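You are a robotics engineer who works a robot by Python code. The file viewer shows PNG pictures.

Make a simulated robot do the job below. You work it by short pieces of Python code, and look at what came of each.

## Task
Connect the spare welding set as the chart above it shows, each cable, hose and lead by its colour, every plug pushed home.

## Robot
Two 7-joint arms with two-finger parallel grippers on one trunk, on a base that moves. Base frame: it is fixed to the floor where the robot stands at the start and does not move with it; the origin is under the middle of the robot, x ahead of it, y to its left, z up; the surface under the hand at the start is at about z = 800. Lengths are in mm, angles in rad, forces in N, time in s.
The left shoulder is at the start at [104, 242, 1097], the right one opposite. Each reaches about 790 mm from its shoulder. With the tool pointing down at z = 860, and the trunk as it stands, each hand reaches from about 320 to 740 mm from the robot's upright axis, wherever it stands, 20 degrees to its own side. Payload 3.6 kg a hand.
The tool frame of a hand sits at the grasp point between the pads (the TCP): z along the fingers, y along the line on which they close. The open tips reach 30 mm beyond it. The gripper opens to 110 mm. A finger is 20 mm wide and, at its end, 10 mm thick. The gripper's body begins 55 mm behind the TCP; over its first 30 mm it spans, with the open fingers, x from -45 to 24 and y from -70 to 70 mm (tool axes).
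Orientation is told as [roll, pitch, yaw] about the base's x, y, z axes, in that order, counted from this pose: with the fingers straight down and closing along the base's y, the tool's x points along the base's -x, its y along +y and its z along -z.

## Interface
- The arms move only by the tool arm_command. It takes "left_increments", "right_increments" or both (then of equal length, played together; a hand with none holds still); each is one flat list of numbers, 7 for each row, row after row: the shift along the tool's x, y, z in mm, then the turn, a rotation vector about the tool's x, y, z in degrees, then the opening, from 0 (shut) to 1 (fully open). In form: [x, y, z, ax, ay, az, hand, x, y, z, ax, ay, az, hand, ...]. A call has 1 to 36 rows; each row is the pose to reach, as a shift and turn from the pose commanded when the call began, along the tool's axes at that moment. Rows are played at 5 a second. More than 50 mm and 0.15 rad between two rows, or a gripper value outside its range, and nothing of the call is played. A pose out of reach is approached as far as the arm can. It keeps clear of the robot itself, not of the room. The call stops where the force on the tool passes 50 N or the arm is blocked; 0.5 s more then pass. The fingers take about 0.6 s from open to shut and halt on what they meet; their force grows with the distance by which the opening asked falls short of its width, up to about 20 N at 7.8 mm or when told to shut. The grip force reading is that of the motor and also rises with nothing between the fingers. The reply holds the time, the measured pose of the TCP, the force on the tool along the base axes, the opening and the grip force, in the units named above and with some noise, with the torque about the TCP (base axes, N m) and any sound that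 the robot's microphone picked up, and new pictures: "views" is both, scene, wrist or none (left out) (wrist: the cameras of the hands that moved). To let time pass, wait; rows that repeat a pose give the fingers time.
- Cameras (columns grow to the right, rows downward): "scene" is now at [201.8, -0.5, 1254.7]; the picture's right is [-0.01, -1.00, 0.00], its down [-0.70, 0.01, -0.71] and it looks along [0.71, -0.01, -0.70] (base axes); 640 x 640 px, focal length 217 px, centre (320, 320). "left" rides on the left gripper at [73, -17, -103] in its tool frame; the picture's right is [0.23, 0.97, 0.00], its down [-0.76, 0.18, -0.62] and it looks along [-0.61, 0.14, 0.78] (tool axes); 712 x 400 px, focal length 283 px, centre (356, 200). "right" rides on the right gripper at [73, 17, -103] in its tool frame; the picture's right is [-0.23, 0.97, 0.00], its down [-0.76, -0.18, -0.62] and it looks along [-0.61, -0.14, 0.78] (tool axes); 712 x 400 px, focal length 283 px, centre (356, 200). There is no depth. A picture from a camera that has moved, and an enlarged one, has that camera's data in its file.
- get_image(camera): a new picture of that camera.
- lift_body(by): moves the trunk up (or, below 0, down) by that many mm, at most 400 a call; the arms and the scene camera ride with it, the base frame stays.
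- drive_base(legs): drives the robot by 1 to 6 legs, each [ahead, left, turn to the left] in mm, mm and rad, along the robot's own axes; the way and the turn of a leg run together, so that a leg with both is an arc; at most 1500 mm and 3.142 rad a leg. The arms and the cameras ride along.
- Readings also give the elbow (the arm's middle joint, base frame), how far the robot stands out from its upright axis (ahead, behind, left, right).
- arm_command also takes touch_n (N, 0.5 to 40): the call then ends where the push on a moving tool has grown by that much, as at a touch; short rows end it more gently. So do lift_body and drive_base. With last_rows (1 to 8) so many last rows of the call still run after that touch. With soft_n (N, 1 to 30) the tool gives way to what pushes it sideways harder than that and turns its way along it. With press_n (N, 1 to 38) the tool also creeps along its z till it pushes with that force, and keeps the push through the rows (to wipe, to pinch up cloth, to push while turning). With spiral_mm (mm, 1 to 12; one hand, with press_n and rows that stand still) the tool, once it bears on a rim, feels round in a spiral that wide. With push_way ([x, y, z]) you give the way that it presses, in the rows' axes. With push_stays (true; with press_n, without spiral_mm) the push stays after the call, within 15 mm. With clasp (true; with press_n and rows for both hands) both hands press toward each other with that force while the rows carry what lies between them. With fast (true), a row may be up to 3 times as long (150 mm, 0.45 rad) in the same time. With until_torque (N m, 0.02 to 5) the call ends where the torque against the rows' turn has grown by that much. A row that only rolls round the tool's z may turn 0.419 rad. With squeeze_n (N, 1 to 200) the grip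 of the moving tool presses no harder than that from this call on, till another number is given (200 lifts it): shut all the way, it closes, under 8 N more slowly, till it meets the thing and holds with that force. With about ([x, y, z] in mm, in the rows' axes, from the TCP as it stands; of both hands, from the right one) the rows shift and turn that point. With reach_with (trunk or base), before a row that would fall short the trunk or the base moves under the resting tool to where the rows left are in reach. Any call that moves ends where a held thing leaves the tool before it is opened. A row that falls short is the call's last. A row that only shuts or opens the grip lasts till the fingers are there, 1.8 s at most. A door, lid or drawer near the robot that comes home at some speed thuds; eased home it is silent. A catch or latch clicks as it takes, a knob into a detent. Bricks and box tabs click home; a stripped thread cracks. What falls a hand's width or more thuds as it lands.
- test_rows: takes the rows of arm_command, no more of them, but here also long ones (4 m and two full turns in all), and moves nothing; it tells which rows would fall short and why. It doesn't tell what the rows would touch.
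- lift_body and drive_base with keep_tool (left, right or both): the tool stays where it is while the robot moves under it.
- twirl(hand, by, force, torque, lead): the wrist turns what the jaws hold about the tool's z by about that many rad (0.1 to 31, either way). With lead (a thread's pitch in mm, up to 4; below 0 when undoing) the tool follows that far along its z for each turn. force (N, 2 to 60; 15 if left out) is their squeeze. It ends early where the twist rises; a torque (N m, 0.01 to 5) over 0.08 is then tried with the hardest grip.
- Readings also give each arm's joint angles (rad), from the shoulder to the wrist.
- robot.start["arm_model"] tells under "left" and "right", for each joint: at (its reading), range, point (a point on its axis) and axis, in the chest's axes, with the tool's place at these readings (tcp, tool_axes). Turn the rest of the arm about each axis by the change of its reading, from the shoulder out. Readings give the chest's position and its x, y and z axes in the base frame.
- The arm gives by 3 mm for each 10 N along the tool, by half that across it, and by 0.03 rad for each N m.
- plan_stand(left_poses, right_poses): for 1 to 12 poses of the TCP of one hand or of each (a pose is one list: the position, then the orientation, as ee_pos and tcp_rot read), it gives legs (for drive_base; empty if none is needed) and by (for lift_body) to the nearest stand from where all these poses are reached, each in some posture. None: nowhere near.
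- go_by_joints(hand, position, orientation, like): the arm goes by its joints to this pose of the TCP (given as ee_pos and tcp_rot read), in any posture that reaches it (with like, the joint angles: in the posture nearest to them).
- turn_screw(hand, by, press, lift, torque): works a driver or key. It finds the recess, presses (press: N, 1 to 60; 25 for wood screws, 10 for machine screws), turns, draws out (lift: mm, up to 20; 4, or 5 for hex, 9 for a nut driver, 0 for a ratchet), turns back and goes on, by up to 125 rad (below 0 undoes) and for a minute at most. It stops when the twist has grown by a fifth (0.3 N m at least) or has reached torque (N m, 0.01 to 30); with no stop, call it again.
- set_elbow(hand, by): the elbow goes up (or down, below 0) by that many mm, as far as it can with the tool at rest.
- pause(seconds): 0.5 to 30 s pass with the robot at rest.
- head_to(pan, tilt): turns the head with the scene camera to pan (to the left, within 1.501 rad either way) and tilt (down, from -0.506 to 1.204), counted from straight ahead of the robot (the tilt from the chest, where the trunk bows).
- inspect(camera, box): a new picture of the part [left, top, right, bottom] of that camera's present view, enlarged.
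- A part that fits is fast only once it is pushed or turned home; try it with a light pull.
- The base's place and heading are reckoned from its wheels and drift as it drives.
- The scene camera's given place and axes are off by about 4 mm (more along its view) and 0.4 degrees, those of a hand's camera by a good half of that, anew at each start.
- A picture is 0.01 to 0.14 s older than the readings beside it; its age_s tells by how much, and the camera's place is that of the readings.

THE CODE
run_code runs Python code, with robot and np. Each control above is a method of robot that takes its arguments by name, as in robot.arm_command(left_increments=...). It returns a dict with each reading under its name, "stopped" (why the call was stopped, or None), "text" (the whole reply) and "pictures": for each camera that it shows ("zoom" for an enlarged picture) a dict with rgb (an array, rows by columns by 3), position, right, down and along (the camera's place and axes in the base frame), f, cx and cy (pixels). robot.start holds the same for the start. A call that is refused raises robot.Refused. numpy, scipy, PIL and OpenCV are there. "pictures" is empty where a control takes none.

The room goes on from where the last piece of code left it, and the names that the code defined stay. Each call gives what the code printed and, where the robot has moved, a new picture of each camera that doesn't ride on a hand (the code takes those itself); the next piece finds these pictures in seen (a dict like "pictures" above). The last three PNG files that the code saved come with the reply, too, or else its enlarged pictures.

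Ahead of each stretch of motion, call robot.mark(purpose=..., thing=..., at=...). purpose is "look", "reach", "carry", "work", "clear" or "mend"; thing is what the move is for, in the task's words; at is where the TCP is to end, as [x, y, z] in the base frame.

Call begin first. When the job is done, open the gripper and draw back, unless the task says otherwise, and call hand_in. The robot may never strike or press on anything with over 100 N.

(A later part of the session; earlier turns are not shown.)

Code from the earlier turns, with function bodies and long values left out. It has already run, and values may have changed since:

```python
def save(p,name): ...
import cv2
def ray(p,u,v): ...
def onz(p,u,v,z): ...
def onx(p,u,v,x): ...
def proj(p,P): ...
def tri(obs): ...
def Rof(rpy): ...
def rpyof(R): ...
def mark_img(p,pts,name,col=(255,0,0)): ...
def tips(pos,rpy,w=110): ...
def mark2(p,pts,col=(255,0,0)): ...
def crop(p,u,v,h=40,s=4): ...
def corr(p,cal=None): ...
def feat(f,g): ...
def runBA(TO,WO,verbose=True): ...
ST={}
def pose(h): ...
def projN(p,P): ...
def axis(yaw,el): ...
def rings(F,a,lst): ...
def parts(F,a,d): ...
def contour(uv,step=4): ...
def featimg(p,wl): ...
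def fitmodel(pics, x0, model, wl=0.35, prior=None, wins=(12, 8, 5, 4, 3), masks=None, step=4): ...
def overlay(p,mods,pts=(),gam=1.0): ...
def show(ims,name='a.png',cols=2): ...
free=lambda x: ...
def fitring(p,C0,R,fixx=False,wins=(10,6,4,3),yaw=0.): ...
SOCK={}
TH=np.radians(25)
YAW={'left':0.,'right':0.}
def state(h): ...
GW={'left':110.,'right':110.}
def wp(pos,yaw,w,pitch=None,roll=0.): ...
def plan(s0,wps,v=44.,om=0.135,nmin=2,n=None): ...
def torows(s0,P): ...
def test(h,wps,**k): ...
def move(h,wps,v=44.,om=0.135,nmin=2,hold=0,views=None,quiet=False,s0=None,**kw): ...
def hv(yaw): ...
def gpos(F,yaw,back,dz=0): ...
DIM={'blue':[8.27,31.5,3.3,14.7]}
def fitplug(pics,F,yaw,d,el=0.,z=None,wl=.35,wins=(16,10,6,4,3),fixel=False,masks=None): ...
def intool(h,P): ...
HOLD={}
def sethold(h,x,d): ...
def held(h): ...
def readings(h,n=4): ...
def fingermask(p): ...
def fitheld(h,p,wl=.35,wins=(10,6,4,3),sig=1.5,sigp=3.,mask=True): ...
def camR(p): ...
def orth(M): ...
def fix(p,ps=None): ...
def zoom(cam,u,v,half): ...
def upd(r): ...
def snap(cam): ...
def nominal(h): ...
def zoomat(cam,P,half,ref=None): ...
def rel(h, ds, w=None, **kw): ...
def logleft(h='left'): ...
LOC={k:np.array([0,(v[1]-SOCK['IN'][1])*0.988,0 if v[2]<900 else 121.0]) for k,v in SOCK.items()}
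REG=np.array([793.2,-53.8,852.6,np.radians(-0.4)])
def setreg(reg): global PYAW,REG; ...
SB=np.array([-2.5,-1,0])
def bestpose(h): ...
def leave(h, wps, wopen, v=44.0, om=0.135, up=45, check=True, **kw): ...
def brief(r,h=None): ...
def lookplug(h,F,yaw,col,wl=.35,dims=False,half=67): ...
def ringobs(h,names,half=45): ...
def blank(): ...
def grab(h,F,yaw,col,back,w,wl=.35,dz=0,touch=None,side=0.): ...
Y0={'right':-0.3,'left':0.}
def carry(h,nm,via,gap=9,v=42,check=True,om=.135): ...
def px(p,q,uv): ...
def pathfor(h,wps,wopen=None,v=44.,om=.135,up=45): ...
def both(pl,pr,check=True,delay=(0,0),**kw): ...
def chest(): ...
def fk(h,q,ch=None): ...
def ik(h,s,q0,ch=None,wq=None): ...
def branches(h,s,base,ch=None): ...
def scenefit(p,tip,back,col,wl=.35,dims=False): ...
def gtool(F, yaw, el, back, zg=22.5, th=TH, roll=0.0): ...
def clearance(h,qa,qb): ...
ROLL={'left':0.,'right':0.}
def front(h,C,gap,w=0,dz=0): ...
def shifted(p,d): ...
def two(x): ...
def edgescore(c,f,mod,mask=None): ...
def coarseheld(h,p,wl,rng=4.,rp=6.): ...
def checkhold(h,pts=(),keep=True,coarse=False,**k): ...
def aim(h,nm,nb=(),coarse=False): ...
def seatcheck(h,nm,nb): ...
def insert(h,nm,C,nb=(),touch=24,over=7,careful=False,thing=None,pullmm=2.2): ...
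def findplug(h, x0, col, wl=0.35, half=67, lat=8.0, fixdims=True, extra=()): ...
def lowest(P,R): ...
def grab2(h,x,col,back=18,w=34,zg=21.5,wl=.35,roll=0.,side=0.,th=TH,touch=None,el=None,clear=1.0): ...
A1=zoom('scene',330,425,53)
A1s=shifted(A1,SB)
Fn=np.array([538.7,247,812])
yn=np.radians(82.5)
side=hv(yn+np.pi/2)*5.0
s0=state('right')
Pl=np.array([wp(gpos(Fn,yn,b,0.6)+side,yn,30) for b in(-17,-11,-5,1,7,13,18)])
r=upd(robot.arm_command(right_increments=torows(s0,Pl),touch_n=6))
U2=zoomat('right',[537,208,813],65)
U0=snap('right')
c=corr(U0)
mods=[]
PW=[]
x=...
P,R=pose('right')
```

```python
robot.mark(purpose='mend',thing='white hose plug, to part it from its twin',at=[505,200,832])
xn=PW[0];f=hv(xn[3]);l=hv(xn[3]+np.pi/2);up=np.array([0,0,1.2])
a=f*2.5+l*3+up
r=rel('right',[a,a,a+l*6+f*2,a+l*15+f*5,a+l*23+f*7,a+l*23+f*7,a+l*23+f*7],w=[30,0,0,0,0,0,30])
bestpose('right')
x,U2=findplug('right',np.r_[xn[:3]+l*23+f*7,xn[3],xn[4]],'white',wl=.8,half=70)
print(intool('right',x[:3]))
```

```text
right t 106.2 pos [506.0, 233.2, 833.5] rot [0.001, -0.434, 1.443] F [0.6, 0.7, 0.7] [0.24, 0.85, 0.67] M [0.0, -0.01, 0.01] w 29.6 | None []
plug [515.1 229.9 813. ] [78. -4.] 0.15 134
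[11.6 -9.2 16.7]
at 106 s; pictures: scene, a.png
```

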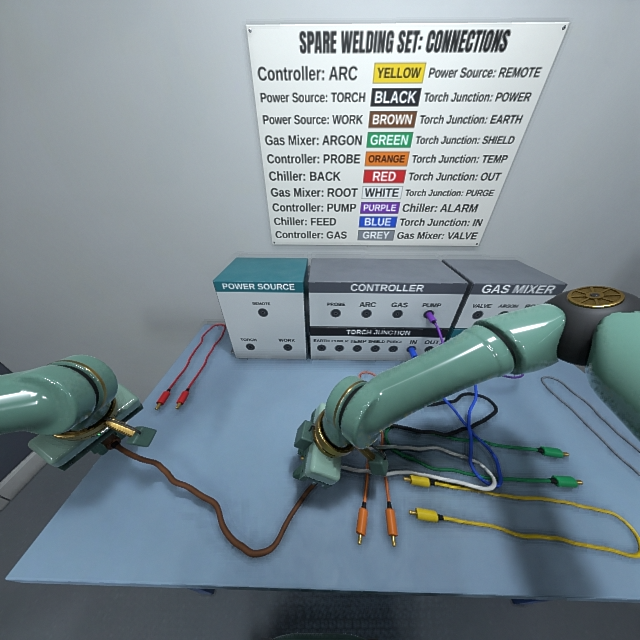

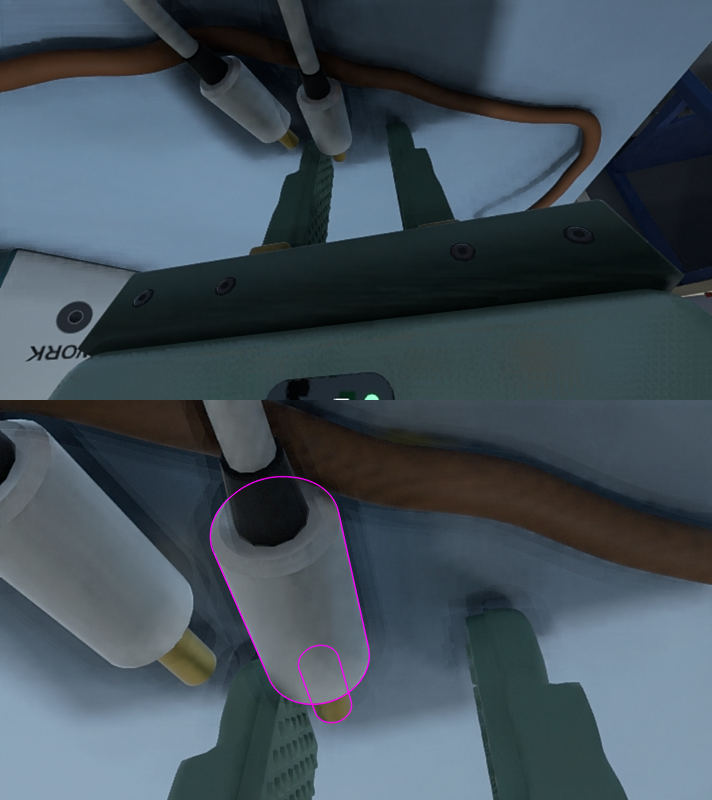

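```python
xn=x.copy();U0=snap('right');c=corr(U0)
T=onz(c,293,145,811);B=onz(c,218,73,815);a=T-B;a/=np.linalg.norm(a)
U3=zoomat('right',(T+B)/2,65)
xf,e,n=fitplug([U3],B+a*31.7,np.arctan2(a[1],a[0]),DIM['white'],el=-.1,wl=.8,wins=(16,10,6,4,3));print('far',xf[:3],np.degrees(xf[3:]),round(e,2),n)
print('brown',[onz(c,u,v,807)[:2].round().tolist() for u,v in[(20,76),(150,52),(240,42),(350,72),(450,103),(520,116),(590,120)]])
S=zoom('scene',330,490,110)
def grid(p,z=805,step=50):
    im=p['rgb'].copy();c=corr(shifted(p,SB)) if p['cam']=='scene' else corr(p)
    for X in range(350,800,step):
        for Y in range(-500,650,step):
            q=np.array([X,Y,z])-c['position']
            if q@c['along']<30: continue
            u,v=proj(c,[X,Y,z])
            if 0<u<im.shape[1] and 0<v<im.shape[0]:
                cv2.drawMarker(im,(int(u),int(v)),(255,255,255),cv2.MARKER_CROSS,5,1)
                if X%100==0 and Y%100==0: cv2.putText(im,f'{X},{Y}',(int(u)+3,int(v)-3),0,.36,(0,0,0),1,cv2.LINE_AA)
    return im
show([grid(S)])
```

```text
far [534.9 211.3 811.9] [91.9 -4.7] 0.05 194
brown [[601.0, 159.0], [555.0, 169.0], [526.0, 177.0], [496.0, 202.0], [461.0, 235.0], [428.0, 259.0], [392.0, 279.0]]
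at 106 s; pictures: a.png
```

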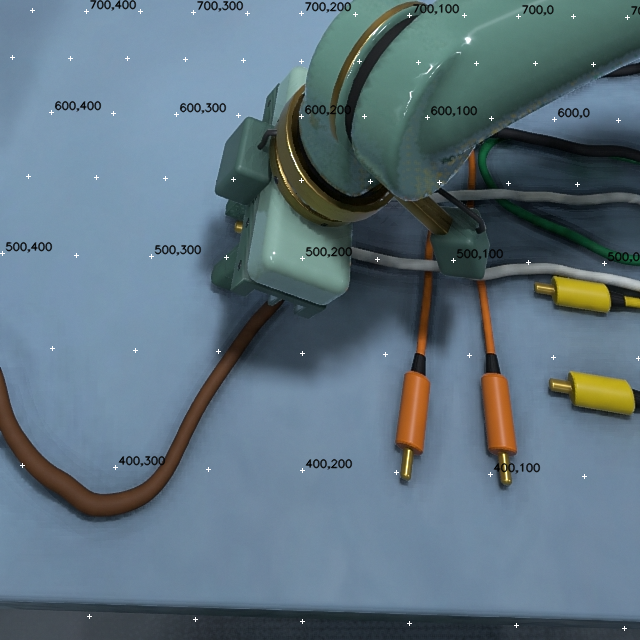

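```python
s0=state('right');P,R=pose('right')
Ft=np.array([12.0,0,16.7])
def at(F,yaw,dz,w):
    Rr=Rof([0,-TH,yaw]);p=np.array([*F,0])-Rr@Ft;p[2]=833.0+dz;return wp(p,yaw,w)
yn=np.radians(106);Fn=np.array([466,303.])
robot.mark(purpose='mend',thing='white hose plug, to part it from its twin',at=at(Fn,yn,0,0)[:3].tolist())
c0=s0.copy();c0[:3]+=hv(s0[5])*.8;c0[6]=0
l1=c0.copy();l1[2]+=22
Pl=np.vstack([c0,plan(c0,[l1,at((Fn+[515,232])/2,(yn+s0[5])/2,32,0),at(Fn,yn,16,0),at(Fn,yn,0.5,0)],v=24),at(Fn,yn,0.5,44)])
Pl=np.vstack([Pl,plan(Pl[-1],[at(Fn,yn,20,44),wp(gpos([*Fn,0],yn,18,48),yn,40)],v=30)])
rows=torows(s0,Pl);t=robot.test_rows(right_increments=rows)['text'];print(len(Pl),t)
if 'every row' in t:
    r=upd(robot.arm_command(right_increments=rows));brief(r,'right');GW['right']=40;YAW['right']=yn
    show([snap('right')['rgb']])
```

```text
13 every row is in reach
right t 109.9 pos [474.0, 275.6, 881.0] rot [0.001, -0.44, 1.842] F [0.8, 0.4, -0.1]  w 40.9 gf 0.0 q [1.96, 0.22, -1.89, 2.05, 1.85, -0.94, 0.21] elb [534.3, -75.0, 1146.5]
at 110 s; pictures: scene, a.png
```

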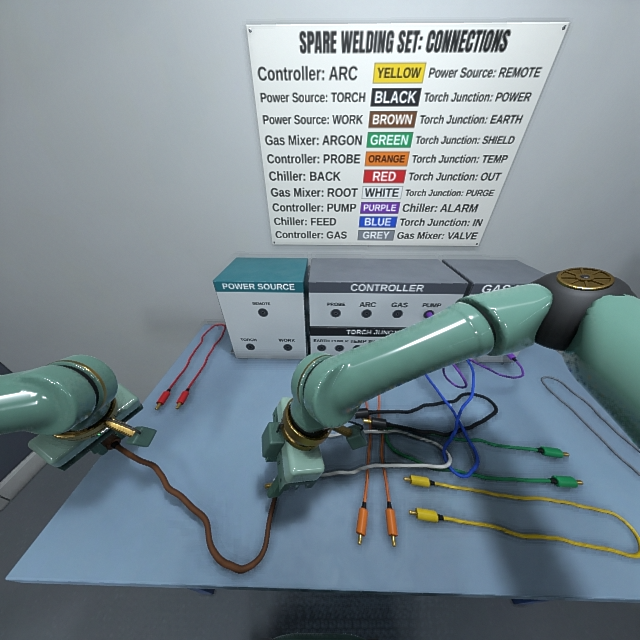

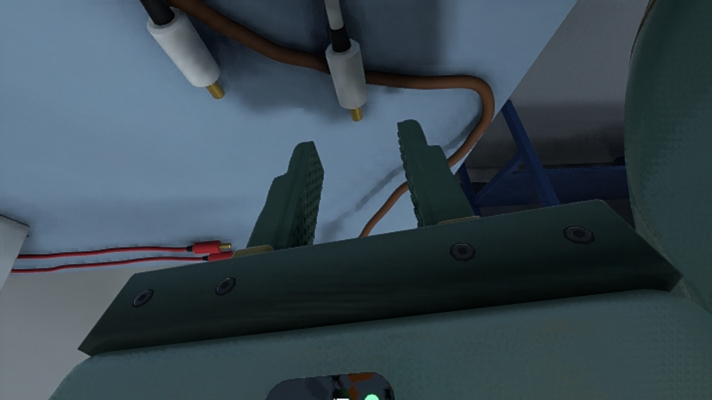

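```python
bestpose('right');c=corr(snap('right'))
T=onz(c,357,119,816);B=onz(c,343,48,820);a=T-B;print(np.linalg.norm(a));a/=np.linalg.norm(a)
x,U2=findplug('right',np.r_[T-a*14.7,np.arctan2(a[1],a[0]),-.05],'white',wl=.8,half=70)
print('brown',[(np.round([(onz(c,u,v,807.3)-x[:3])@hv(x[3]),(onz(c,u,v,807.3)-x[:3])@hv(x[3]+np.pi/2)])).tolist() for u,v in[(280,54),(315,62),(375,78),(410,82)]])
```

```text
53.81964685094805
plug [469.8 288.4 820.5] [103.1   4.5] 0.08 128
brown [[-28.0, -33.0], [-19.0, -17.0], [-1.0, 14.0], [7.0, 35.0]]
at 110 s; pictures: a.png
```

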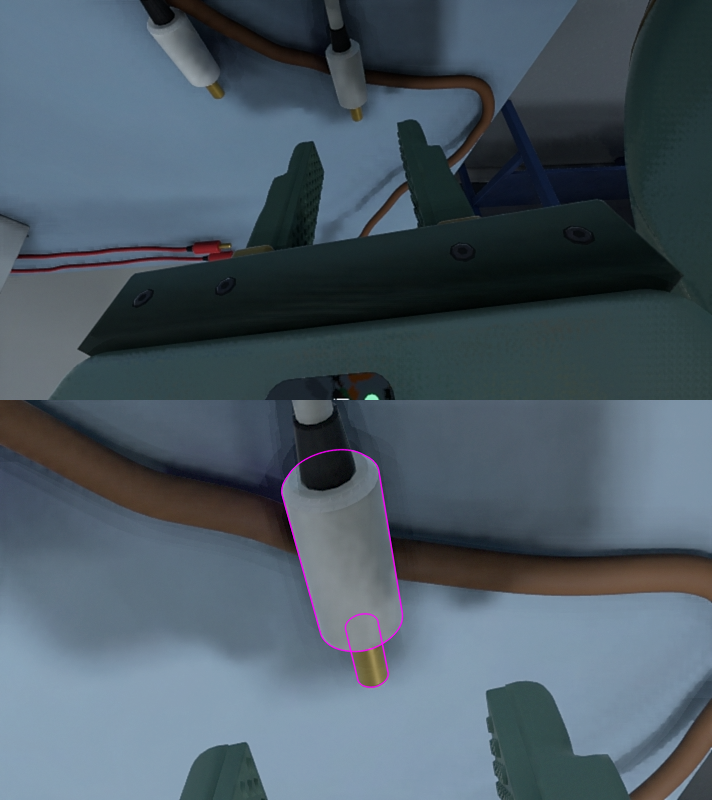

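```python
robot.mark(purpose='reach',thing='white hose plug',at=[475,262,840])
res=grab2('right',x,'white',back=18,w=30,zg=22.3,wl=.8)
```

```text
TCP [476.4 260.2 838.5] lifted 0
right t 111.6 pos [477.4, 259.4, 839.0] rot [-0.006, -0.513, 1.812] F [0.0, -0.3, 2.2]  w 15.4 gf 19.8 q [1.84, 0.3, -1.96, 2.07, 1.64, -0.82, 0.2] elb [528.7, -98.3, 1107.0]
expected [-16.3  -0.3  29.9]
coarse [-16.3  -0.3  29.9] 25.0
held F [-17.4   0.1  31.1] pitch 23.9 yaw 1.0 e 0.47 98
at 112 s; pictures: scene, a.png
```

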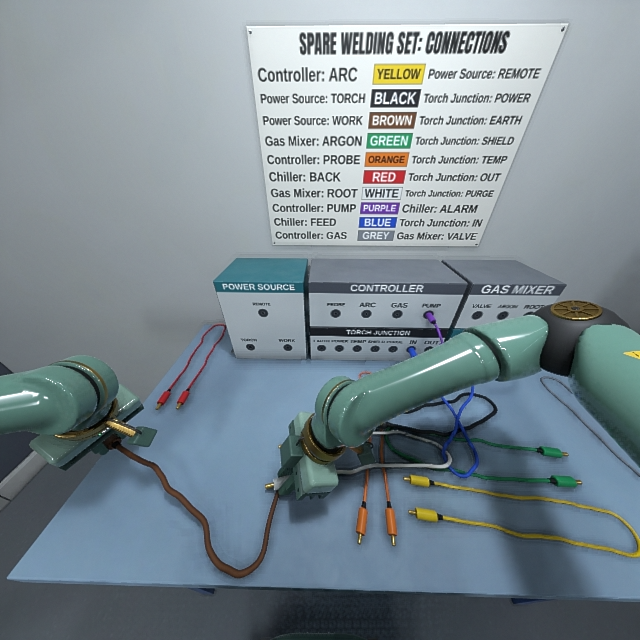

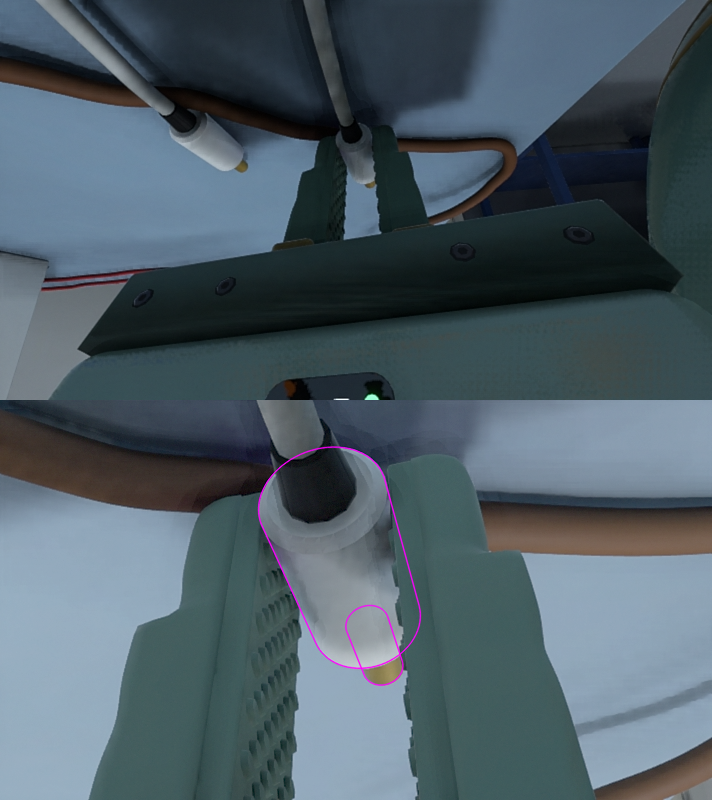

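```python
Y0['right']=-0.35;Y0['left']=0.15
def fitheld(h,p,wl=.35,wins=(10,6,4,3),sig=1.5,sigp=3.,mask=True):
    H=HOLD[h];P,R=pose(h);d=H['d']
    def m(x): return P+R@np.array([x[0],Y0[h],x[1]]),R@np.array([-np.cos(x[2]),0,np.sin(x[2])]),d
    x0=np.array([H['F'][0],H['F'][2],np.arctan2(H['a'][2],-H['a'][0])])
    pr=lambda x:[(x[0]-x0[0])/sig,(x[1]-x0[1])/sig,(x[2]-x0[2])/np.radians(sigp)]
    x,e,n=fitmodel([p],x0,m,wl=wl,prior=pr,wins=wins,masks=[fingermask(p)] if mask else None)
    print('held F',np.array([x[0],x[1]]),'pitch',round(np.degrees(x[2]),1),'e',round(e,2),n)
    return dict(F=np.array([x[0],Y0[h],x[1]]),a=np.array([-np.cos(x[2]),0,np.sin(x[2])]),d=d),m(x)
for k in('VALVE','ARGON','ROOT'): LOC[k][1]-=1.5
setreg(REG)
res=checkhold('right')
robot.mark(purpose='carry',thing='white hose plug to Gas Mixer ROOT',at=front('right',SOCK['ROOT'],9)[:3].tolist())
r=carry('right','ROOT',[wp([478,245,905],1.75,0),wp([515,100,1040],1.35,0),wp([580,-100,1085],.75,0),wp([655,-275,1045],.2,0)],v=42)
if r: C,ok=aim('right','ROOT',['ARGON','VALVE'])
```

```text
held F [-17.4  31.5] pitch 24.3 e 0.65 94
right t 116.2 pos [735.4, -326.8, 994.6] rot [0.003, -0.425, -0.013] F [0.0, -0.4, -1.1]  w 15.5 gf 19.9 q [2.25, 1.14, -2.04, 1.22, 2.12, -1.36, 0.44] elb [368.5, -311.4, 1161.1]
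   rows 21 err [-3.3 -0.9 -0.6]
held F [-17.5  31.1] pitch 23.4 e 0.55 76
ARGON [ 791.6 -259.1  973.2] d [-0.2  1.8 -0.4] 0.09 72
VALVE [ 793.1 -192.6  972.7] d [ 0.9  2.6 -0.9] 0.31 72
ROOT ring [ 790.4 -324.8  973.4] 0.06 26 | from neighbours [ 791.1 -324.9  973.2] | map [ 791.3 -326.6  973.6] | tip [ 779.2 -326.9  973.9]
  use [ 790.8 -324.8  973.3] tip->hole [11.5  2.1 -0.6] OK
at 117 s; pictures: scene, a.png
```

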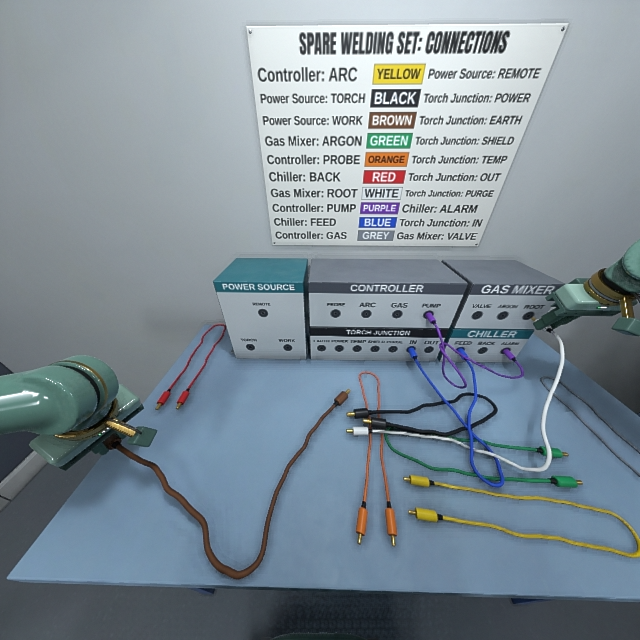

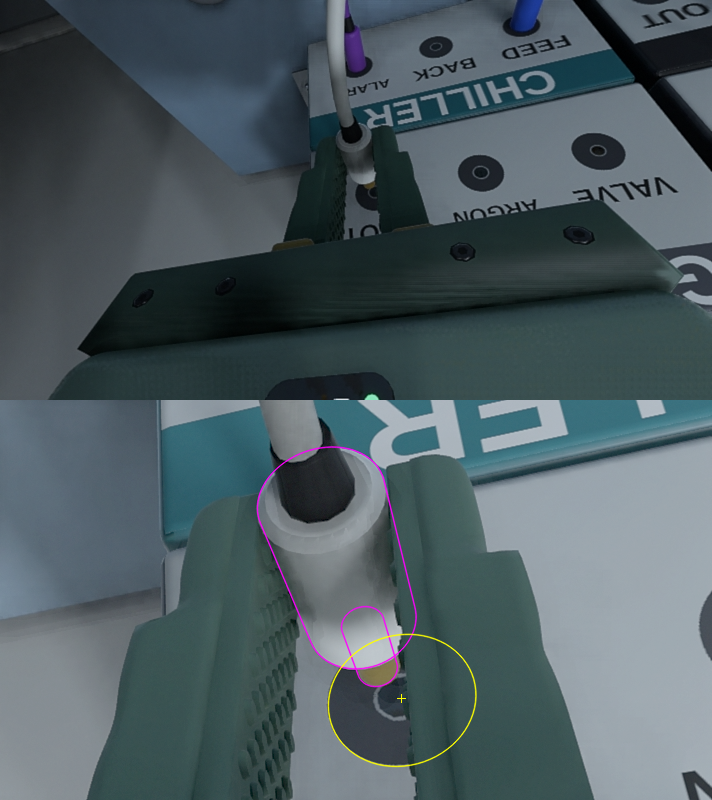

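```python
r=insert('right','ROOT',C,['ARGON','VALVE'],touch=22,over=7)
A1=zoom('scene',365,420,53);A3=zoom('scene',470,430,120)
show([A1['rgb'],grid(A3)],'b.png')
```

```text
right t 119.5 pos [762.8, -324.3, 995.9] rot [-0.005, -0.396, 0.002] F [-20.2, 3.6, 2.5]  w 15.5 gf 19.5 q [2.17, 1.01, -2.01, 1.01, 2.2, -1.39, 0.36] elb [403.3, -287.9, 1163.9]
  STOP: None ['heard: snap']
  gap to panel 0.5
right t 120.4 pos [762.0, -323.7, 994.2] rot [-0.008, -0.417, -0.003] F [6.7, -2.7, 2.8] [5.25, -3.01, 2.98] M [-0.06, -0.27, -0.11] w 15.4 | None []
held F [-17.4  30.6] pitch 22.9 e 0.25 71
ARGON [ 791.5 -258.4  973.4] d [-0.2  2.4 -0.2] 0.08 72
VALVE [ 792.9 -191.9  972.9] d [ 0.7  3.2 -0.7] 0.34 72
  face - socket [-0.7  0.   0.5]
at 120 s; pictures: scene, a.png, b.png
```

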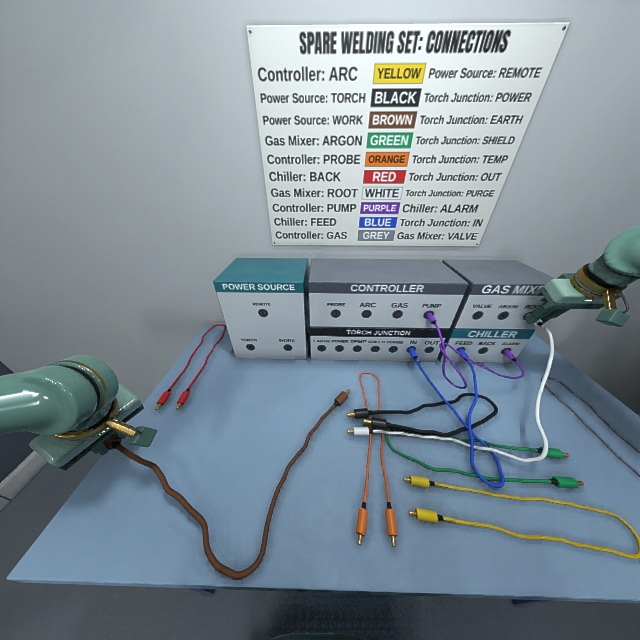

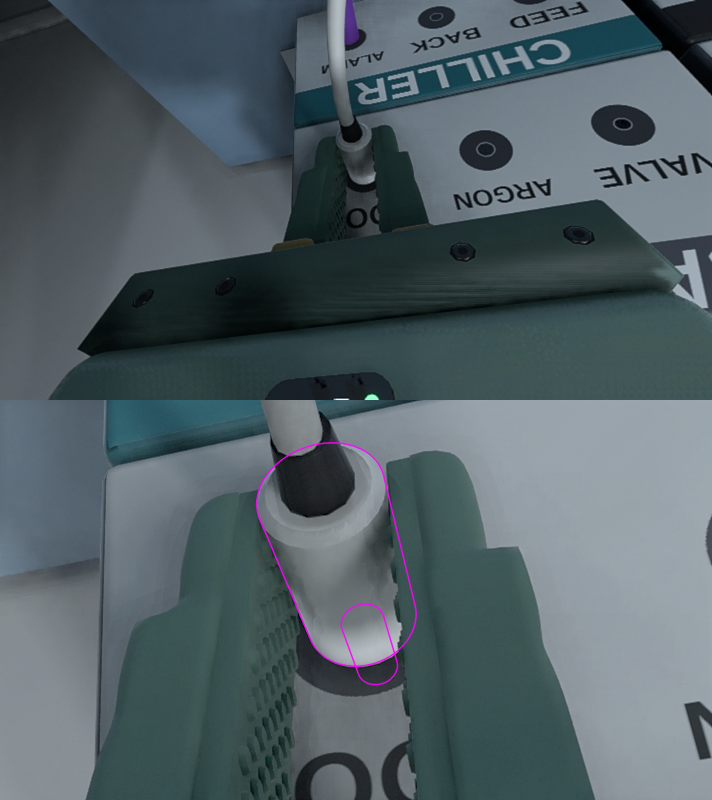

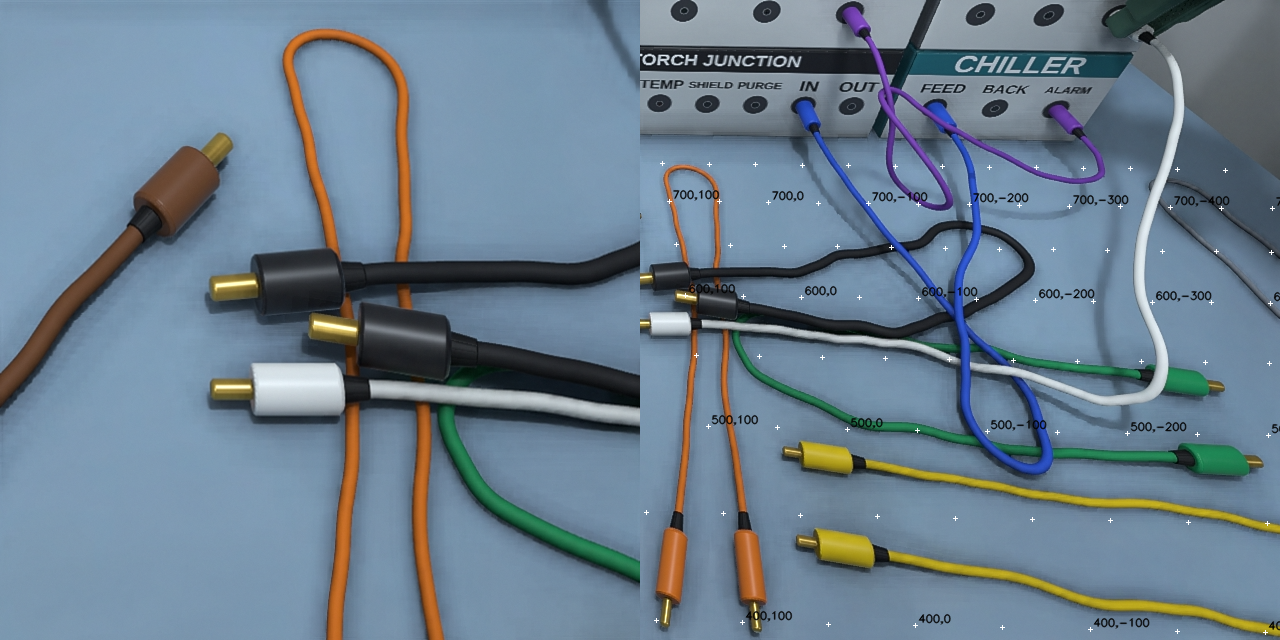

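```python
Fw,yw,_,m=scenefit(A1,(211,389),(343,390),'white',wl=.8)
Fk1,yk1,d1,m1=scenefit(A1,(210,289),(342,277),'black',dims=[11,31.5,4.6,17],wl=.9)
Fk2,yk2,d2,m2=scenefit(A1,(310,326),(449,348),'black',dims=[11,31.5,4.6,17],wl=.9)
robot.mark(purpose='reach',thing='second white hose plug',at=gpos(Fw,yw,16).tolist())
r=leave('right',[wp([630,-170,1050],.4,28),wp([575,40,960],1.2,26),wp(gpos(Fw,yw,16,48),yw,26)],28,om=.14)
if r:
    x,U2=findplug('right',np.r_[Fw,yw,0],'white',wl=.8,lat=5)
    DIM['black']=d1
    xk,e,n=fitplug([U2],Fk2,yk2,DIM['black'],wl=.9,wins=(20,12,8,5,4));print('black2',xk[:3],np.degrees(xk[3:]),e,n)
    tip=xk[:3]+axis(*xk[3:5])*DIM['black'][3]-x[:3];print('pin tip axial,lat',tip@hv(x[3]),tip@hv(x[3]+np.pi/2))
```

```text
white F [571.3 134.6 811.5] yaw 90.9 e 0.11 76
dims [10.64, 31.83, 4.41, 17.31]
black F [611.  128.9 813.6] yaw 96.5 e 0.22 76
dims [11.64, 31.3, 4.47, 18.43]
black F [590.8  92.8 814.6] yaw 78.8 e 0.51 83
right t 125.3 pos [566.9, 109.5, 881.6] rot [0.016, -0.439, 1.584] F [1.1, 0.3, -0.2]  w 26.3 gf 0.1 q [1.94, 0.76, -1.91, 2.07, 2.0, -1.05, -0.08] elb [468.6, -229.9, 1127.3]
   rows 17 err [-4.8  0.7  1.6]
plug [572.4 133.3 811.2] [90.6 -0.4] 0.05 117
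black2 [589.1  89.3 822. ] [78.8 -3.3] 0.13077792446090525 116
pin tip axial,lat -27.314012544157443 -19.74041996484528
at 125 s; pictures: scene, a.png
```

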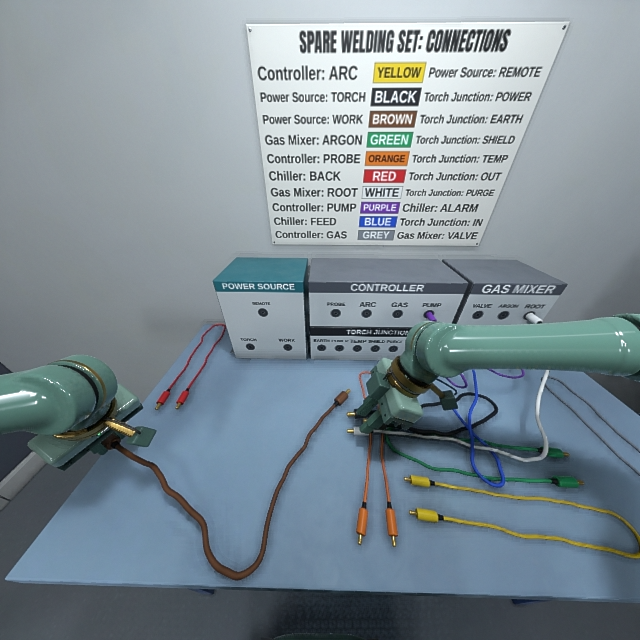

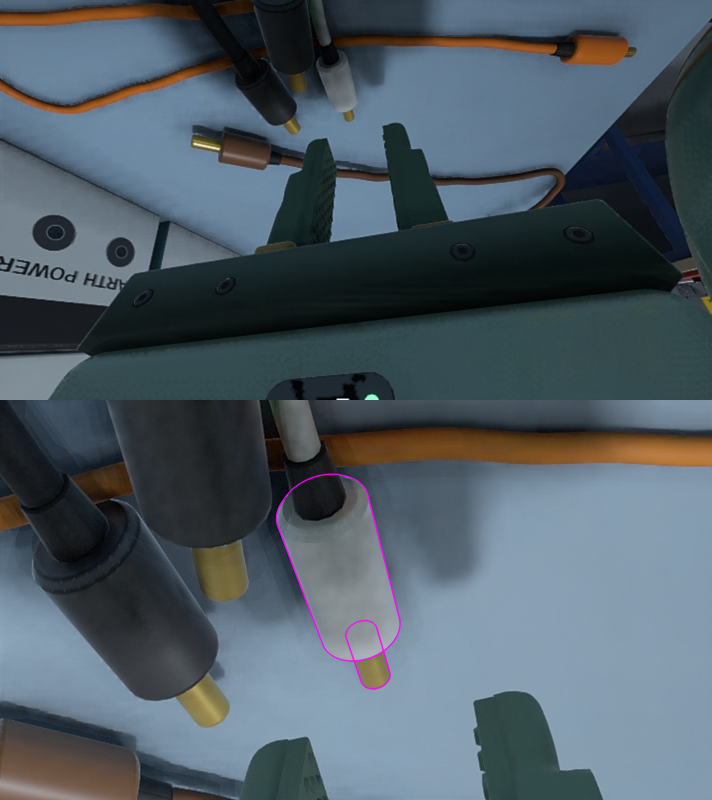

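```python
res=grab2('right',x,'white',back=16.5,w=25,zg=22,wl=.8,side=1.5,touch=6)
if res is not None and abs(ST['right_grip_width']-15.6)<1:
    ROLL['right']=-0.25
    robot.mark(purpose='carry',thing='second white hose plug to Torch Junction PURGE',at=front('right',SOCK['PURGE'],9)[:3].tolist())
    r=carry('right','PURGE',[wp([572,108,885],1.55,0),wp([620,70,945],.95,0,roll=-.1),wp([675,25,915],.3,0,roll=-.22)],v=38)
    if r: C,ok=aim('right','PURGE',['SHIELD','TEMP'])
```

```text
TCP [571.2 107.6 832.9] lifted 1.6
right t 127.7 pos [571.0, 107.7, 834.8] rot [0.0, -0.431, 1.583] F [0.7, 1.4, 2.6]  w 25.7 gf 0.0 q [1.83, 0.75, -1.93, 2.03, 1.85, -0.98, -0.09] elb [470.3, -227.4, 1101.9]
right t 128.3 pos [571.9, 105.7, 834.3] rot [-0.002, -0.433, 1.583] F [-0.2, 1.1, 0.8] [-0.16, 0.59, 1.62] M [0.05, -0.03, 0.01] w 15.4 | None []
expected [-14.3  -0.3  30.4]
coarse [-12.3  -0.3  32.4] 25.0
held F [-12.3  32.2] pitch 26.5 e 0.63 93
right t 132.0 pos [742.5, 4.0, 874.5] rot [-0.276, -0.448, 0.114] F [1.2, 0.1, -0.7]  w 15.4 gf 19.8 q [2.07, 0.5, -2.18, 1.66, 1.58, -1.33, 1.64] elb [503.9, -166.4, 1167.6]
   rows 16 err [-2.1 -0.8 -0.6]
held F [-11.8  31.7] pitch 26.7 e 0.48 84
SHIELD [793.   51.1 852.7] d [-0.9  0.6  0.1] 0.16 72
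TEMP [794.3 103.9 852.3] d [ 0.   1.3 -0.3] 0.08 51
PURGE ring [792.   -1.1 853. ] 0.12 29 | from neighbours [793.1  -0.7 852.5] | map [793.6  -1.7 852.6] | tip [782.   -2.4 852.5]
  use [792.5  -0.9 852.7] tip->hole [10.6  1.5  0.2] OK
at 132 s; pictures: scene, a.png
```

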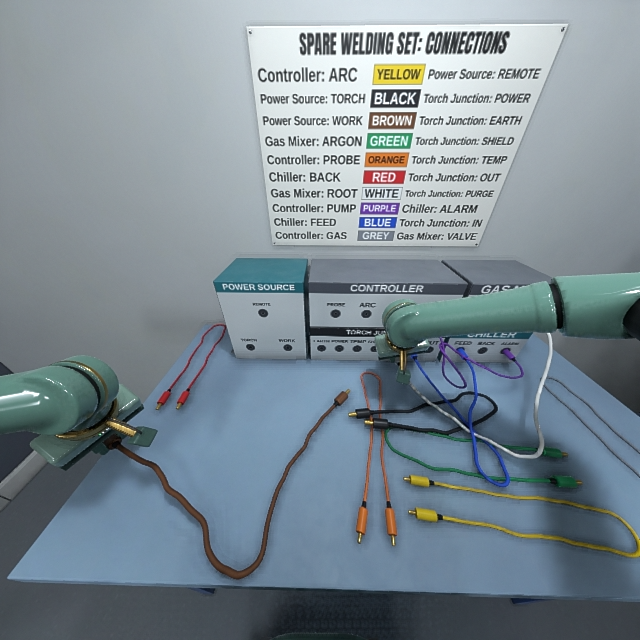

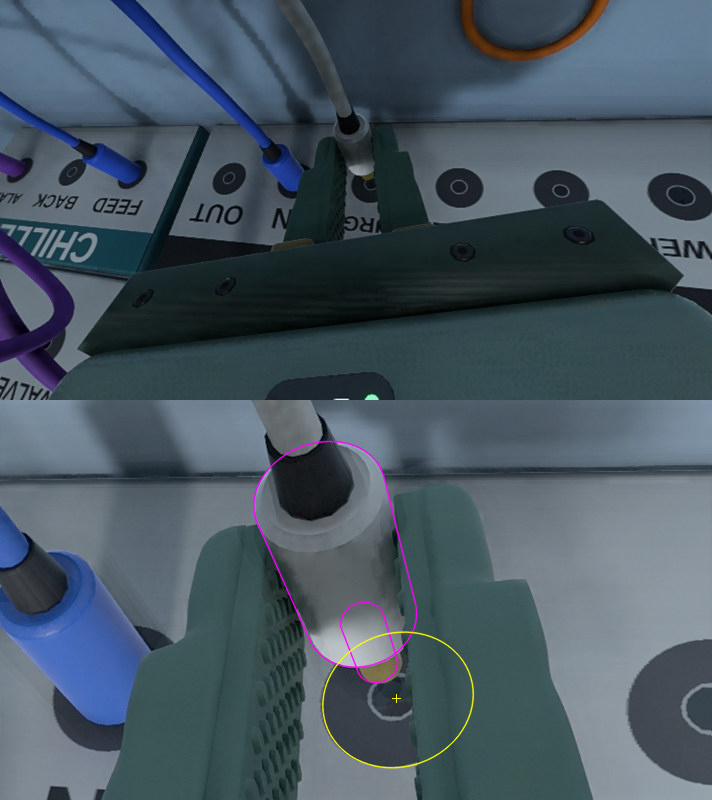

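```python
r=insert('right','PURGE',C,['SHIELD','TEMP'],touch=22,over=7)
A1=zoom('scene',360,410,53)
save(A1,'b.png')
```

```text
right t 134.4 pos [768.5, 6.3, 874.9] rot [-0.278, -0.435, 0.114] F [-19.9, -2.1, 1.5]  w 15.3 gf 20.5 q [2.03, 0.45, -2.14, 1.51, 1.63, -1.32, 1.52] elb [509.0, -149.7, 1155.7]
  STOP: None ['heard: snap']
  gap to panel -0.0
right t 135.3 pos [767.8, 6.2, 874.3] rot [-0.284, -0.457, 0.121] F [4.2, -1.3, 2.0] [4.24, -2.6, 0.95] M [-0.05, -0.09, -0.07] w 15.3 | None []
held F [-12.3  31.9] pitch 25.0 e 0.29 81
SHIELD [793.2  51.8 852.4] d [-0.7  1.2 -0.2] 0.27 71
TEMP [794.1 104.4 852.1] d [-0.2  1.9 -0.5] 0.08 70
  face - socket [-0.6 -0.8  0.3]
at 135 s; pictures: scene, a.png, b.png
```

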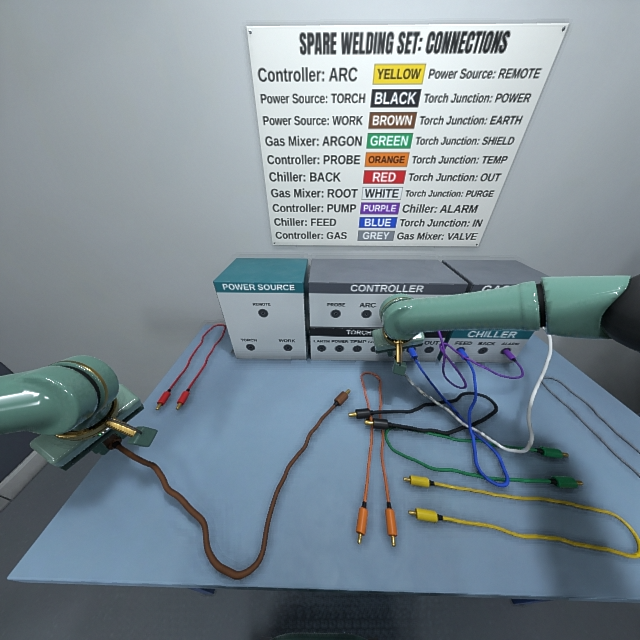

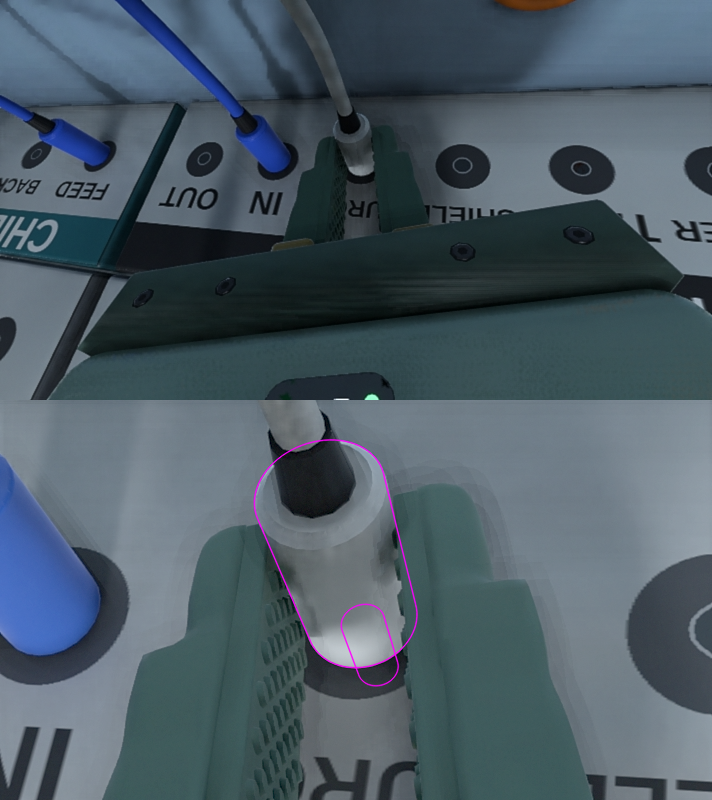

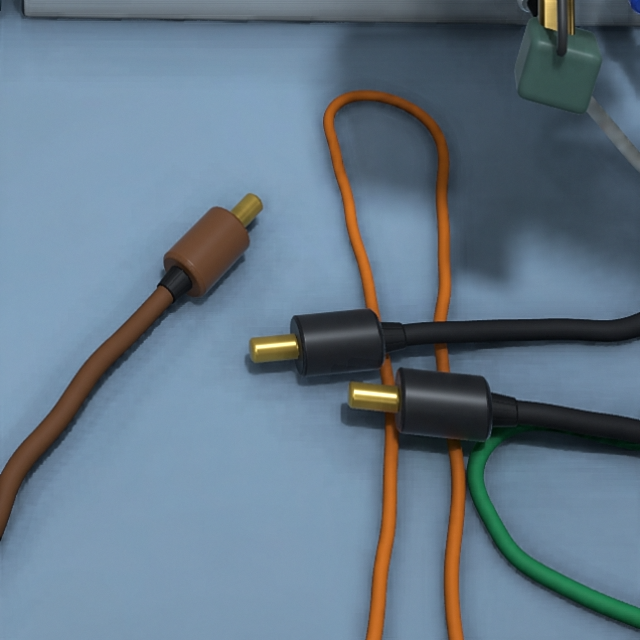

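```python
def leave(h,wps,wopen,v=44.,om=.135,up=45,check=True,**kw):
    s0=state(h);R=Rof(s0[3:6])
    f=np.array(ST.get(h+'_mean force') or ST[h+'_contact_force'],float);s0[:3]-=np.clip(f/2.0,-4,4)*(np.linalg.norm(f)>2.5)   # commanded pose lies beyond the loaded one
    s1=s0.copy();s1[6]=wopen
    a=s1.copy();a[:3]-=R[:,2]*up
    P=np.vstack([s1,plan(s1,[a]+list(wps),v,om)]);assert len(P)<=36,len(P)
    rows=torows(s0,P)
    if check:
        t=robot.test_rows(**{h+'_increments':rows})['text']
        if 'every row is in reach' not in t: print('NOT MOVED',t);return None
    r=upd(robot.arm_command(**{h+'_increments':rows},**kw));GW[h]=P[-1,6];YAW[h]=P[-1,5];ROLL[h]=0.
    brief(r,h);print('   rows',len(P),'err',np.array(r[h+'_ee_pos'])-P[-1,:3]);return r
def upd(r):
    for k in('left_mean force','right_mean force'): ST.pop(k,None)
    ST.update({k:v for k,v in r.items() if k not in('pictures',)})
    for c,p in r.get('pictures',{}).items():
        if c!='zoom': p['cam']=c;fix(p)
    return r
Fb,yb,_,m=scenefit(A1,(256,198),(182,276),'brown',wl=.5)
robot.mark(purpose='reach',thing='second brown cable plug',at=gpos(Fb,yb,18).tolist())
r=leave('right',[wp([670,100,930],yb/2,38),wp(gpos(Fb,yb,18,48),yb,40)],27)
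if r: x,U2=findplug('right',np.r_[Fb,yb,0],'brown',wl=.5,lat=5)
```

```text
brown F [663.9 146.4 814. ] yaw -42.0 e 0.49 67
right t 138.7 pos [641.8, 164.8, 880.7] rot [0.0, -0.428, -0.731] F [0.8, -0.1, -0.4]  w 39.5 gf 0.1 q [2.18, 0.03, -2.19, 1.68, 2.01, -1.47, 2.74] elb [516.6, -17.9, 1204.1]
   rows 10 err [-1.4 -0.2  0.7]
plug [663.3 147.3 813.9] [-42.5   1.7] 0.11 127
at 139 s; pictures: scene, a.png
```

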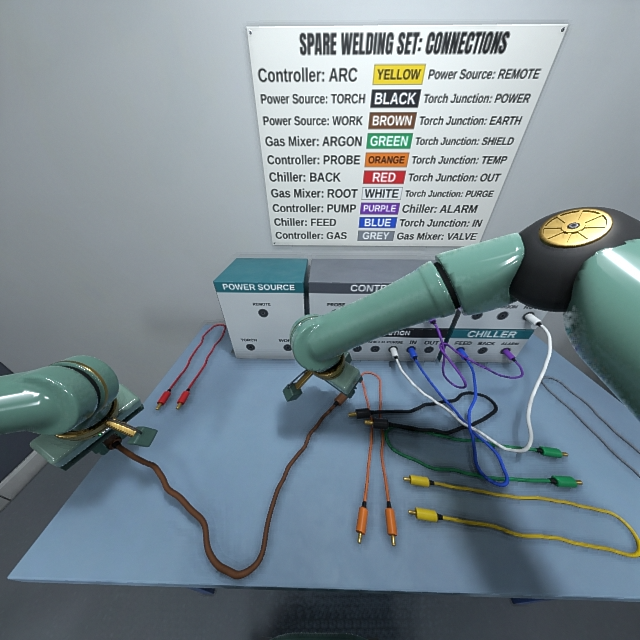

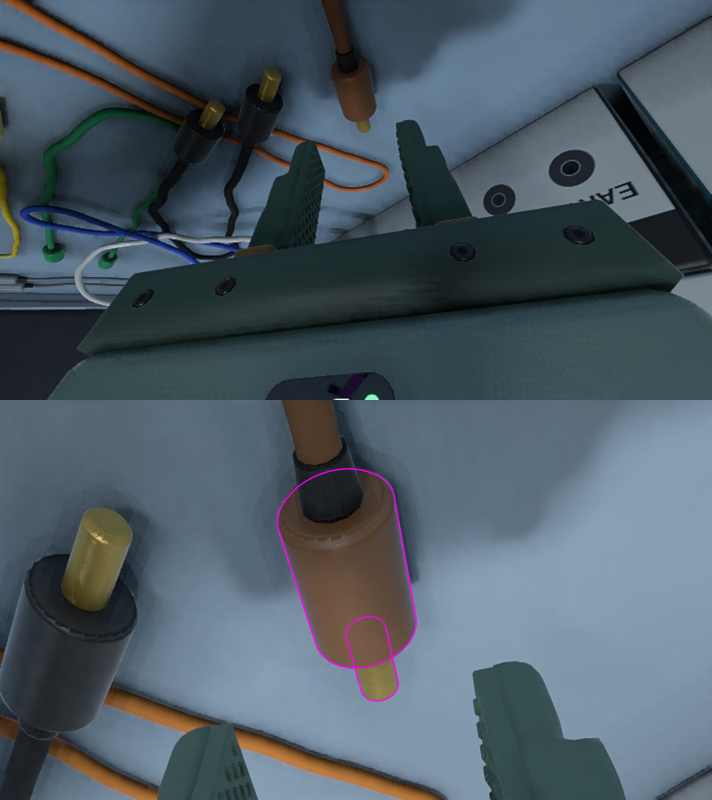

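```python
x[4]=0
res=grab2('right',x,'brown',back=18,w=38,zg=20.5,wl=.5)
if res is not None and abs(ST['right_grip_width']-20.5)<1:
    robot.mark(purpose='carry',thing='brown cable plug to Torch Junction EARTH',at=front('right',SOCK['EARTH'],9)[:3].tolist())
    r=carry('right','EARTH',[wp([655,172,872],-.6,0)],v=36)
    if r: C,ok=aim('right','EARTH',['WORK','POWER','TEMP'])
```

```text
TCP [643.6 165.3 832.9] lifted 0.4
right t 140.3 pos [643.3, 164.6, 834.3] rot [-0.002, -0.443, -0.74] F [0.8, -0.4, 1.3]  w 20.6 gf 20.2 q [2.08, -0.02, -2.24, 1.63, 1.91, -1.42, 2.79] elb [526.6, -4.9, 1175.6]
expected [-16.1  -0.3  28.5]
coarse [-17.1  -0.3  30.5] 22.0
held F [-16.5  29.4] pitch 22.9 e 0.55 128
right t 142.4 pos [741.2, 206.5, 872.4] rot [0.003, -0.397, -0.007] F [-0.9, -0.5, -1.2]  w 20.2 gf 19.6 q [1.93, 0.09, -1.98, 1.32, 1.77, -1.3, 1.7] elb [535.1, -33.8, 1136.7]
   rows 8 err [-0.1 -0.6 -0.9]
held F [-15.9  27. ] pitch 8.8 e 0.92 103
WORK [796.1 307.  851.9] d [ 0.4  2.1 -0.7] 0.06 72
POWER [794.2 154.4 852.6] d [-0.5 -0.  -0. ] 0.08 24
TEMP [794.1 101.7 852.4] d [-0.1 -0.9 -0.2] 0.05 72
EARTH ring [795.4 206.7 852.1] 0.13 34 | from neighbours [795.1 207.  852.1] | map [795.  206.4 852.6] | tip [784.2 206.1 857.2]
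  use [795.3 206.8 852.1] tip->hole [11.1  0.7 -5.1] OK
at 142 s; pictures: scene, a.png
```

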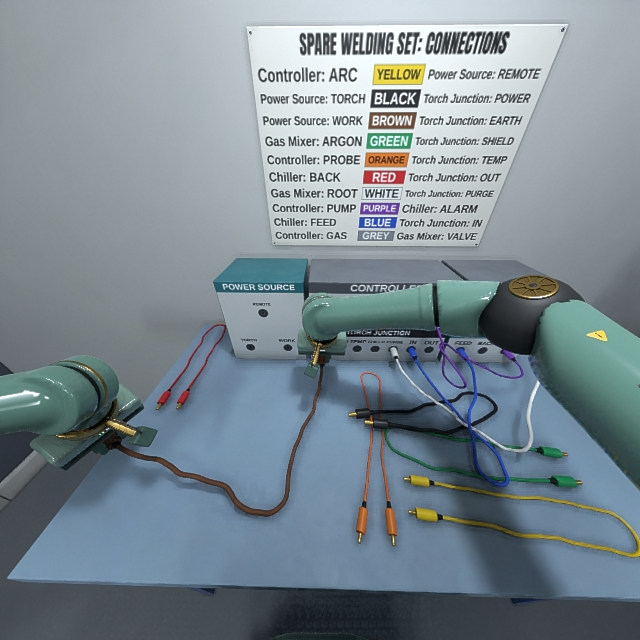

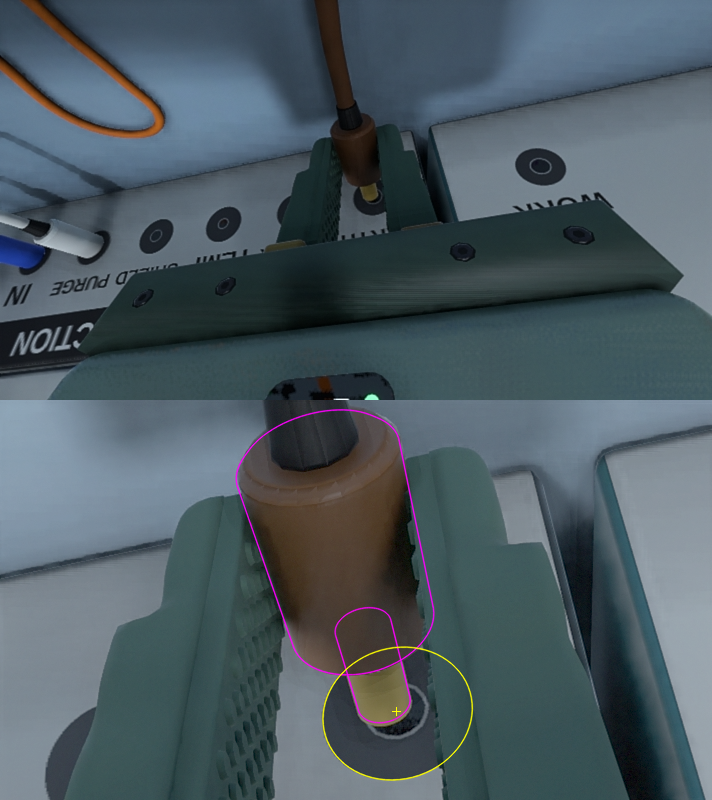

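```python
res=checkhold('right',coarse=True,sig=5,sigp=10)
res=checkhold('right',sig=5,sigp=10,wins=(4,3,3))
H0=dict(HOLD['left']);bestpose('left');res2=checkhold('left',coarse=True,sig=5,sigp=10)
S=zoom('scene',315,360,53);save(S,'b.png')
show([overlay(res[0],[res[1]],gam=.6),overlay(res2[0],[res2[1]],gam=.6)],cols=1)
```

```text
coarse [-15.9  -0.3  27. ] 5.8
held F [-16.3  27.1] pitch 6.3 e 0.73 138
held F [-16.2  27. ] pitch 6.4 e 0.66 134
coarse [-17.8   0.1  28.5] 24.3
held F [-17.7  28.4] pitch 24.2 e 0.43 108
at 142 s; pictures: b.png, a.png
```

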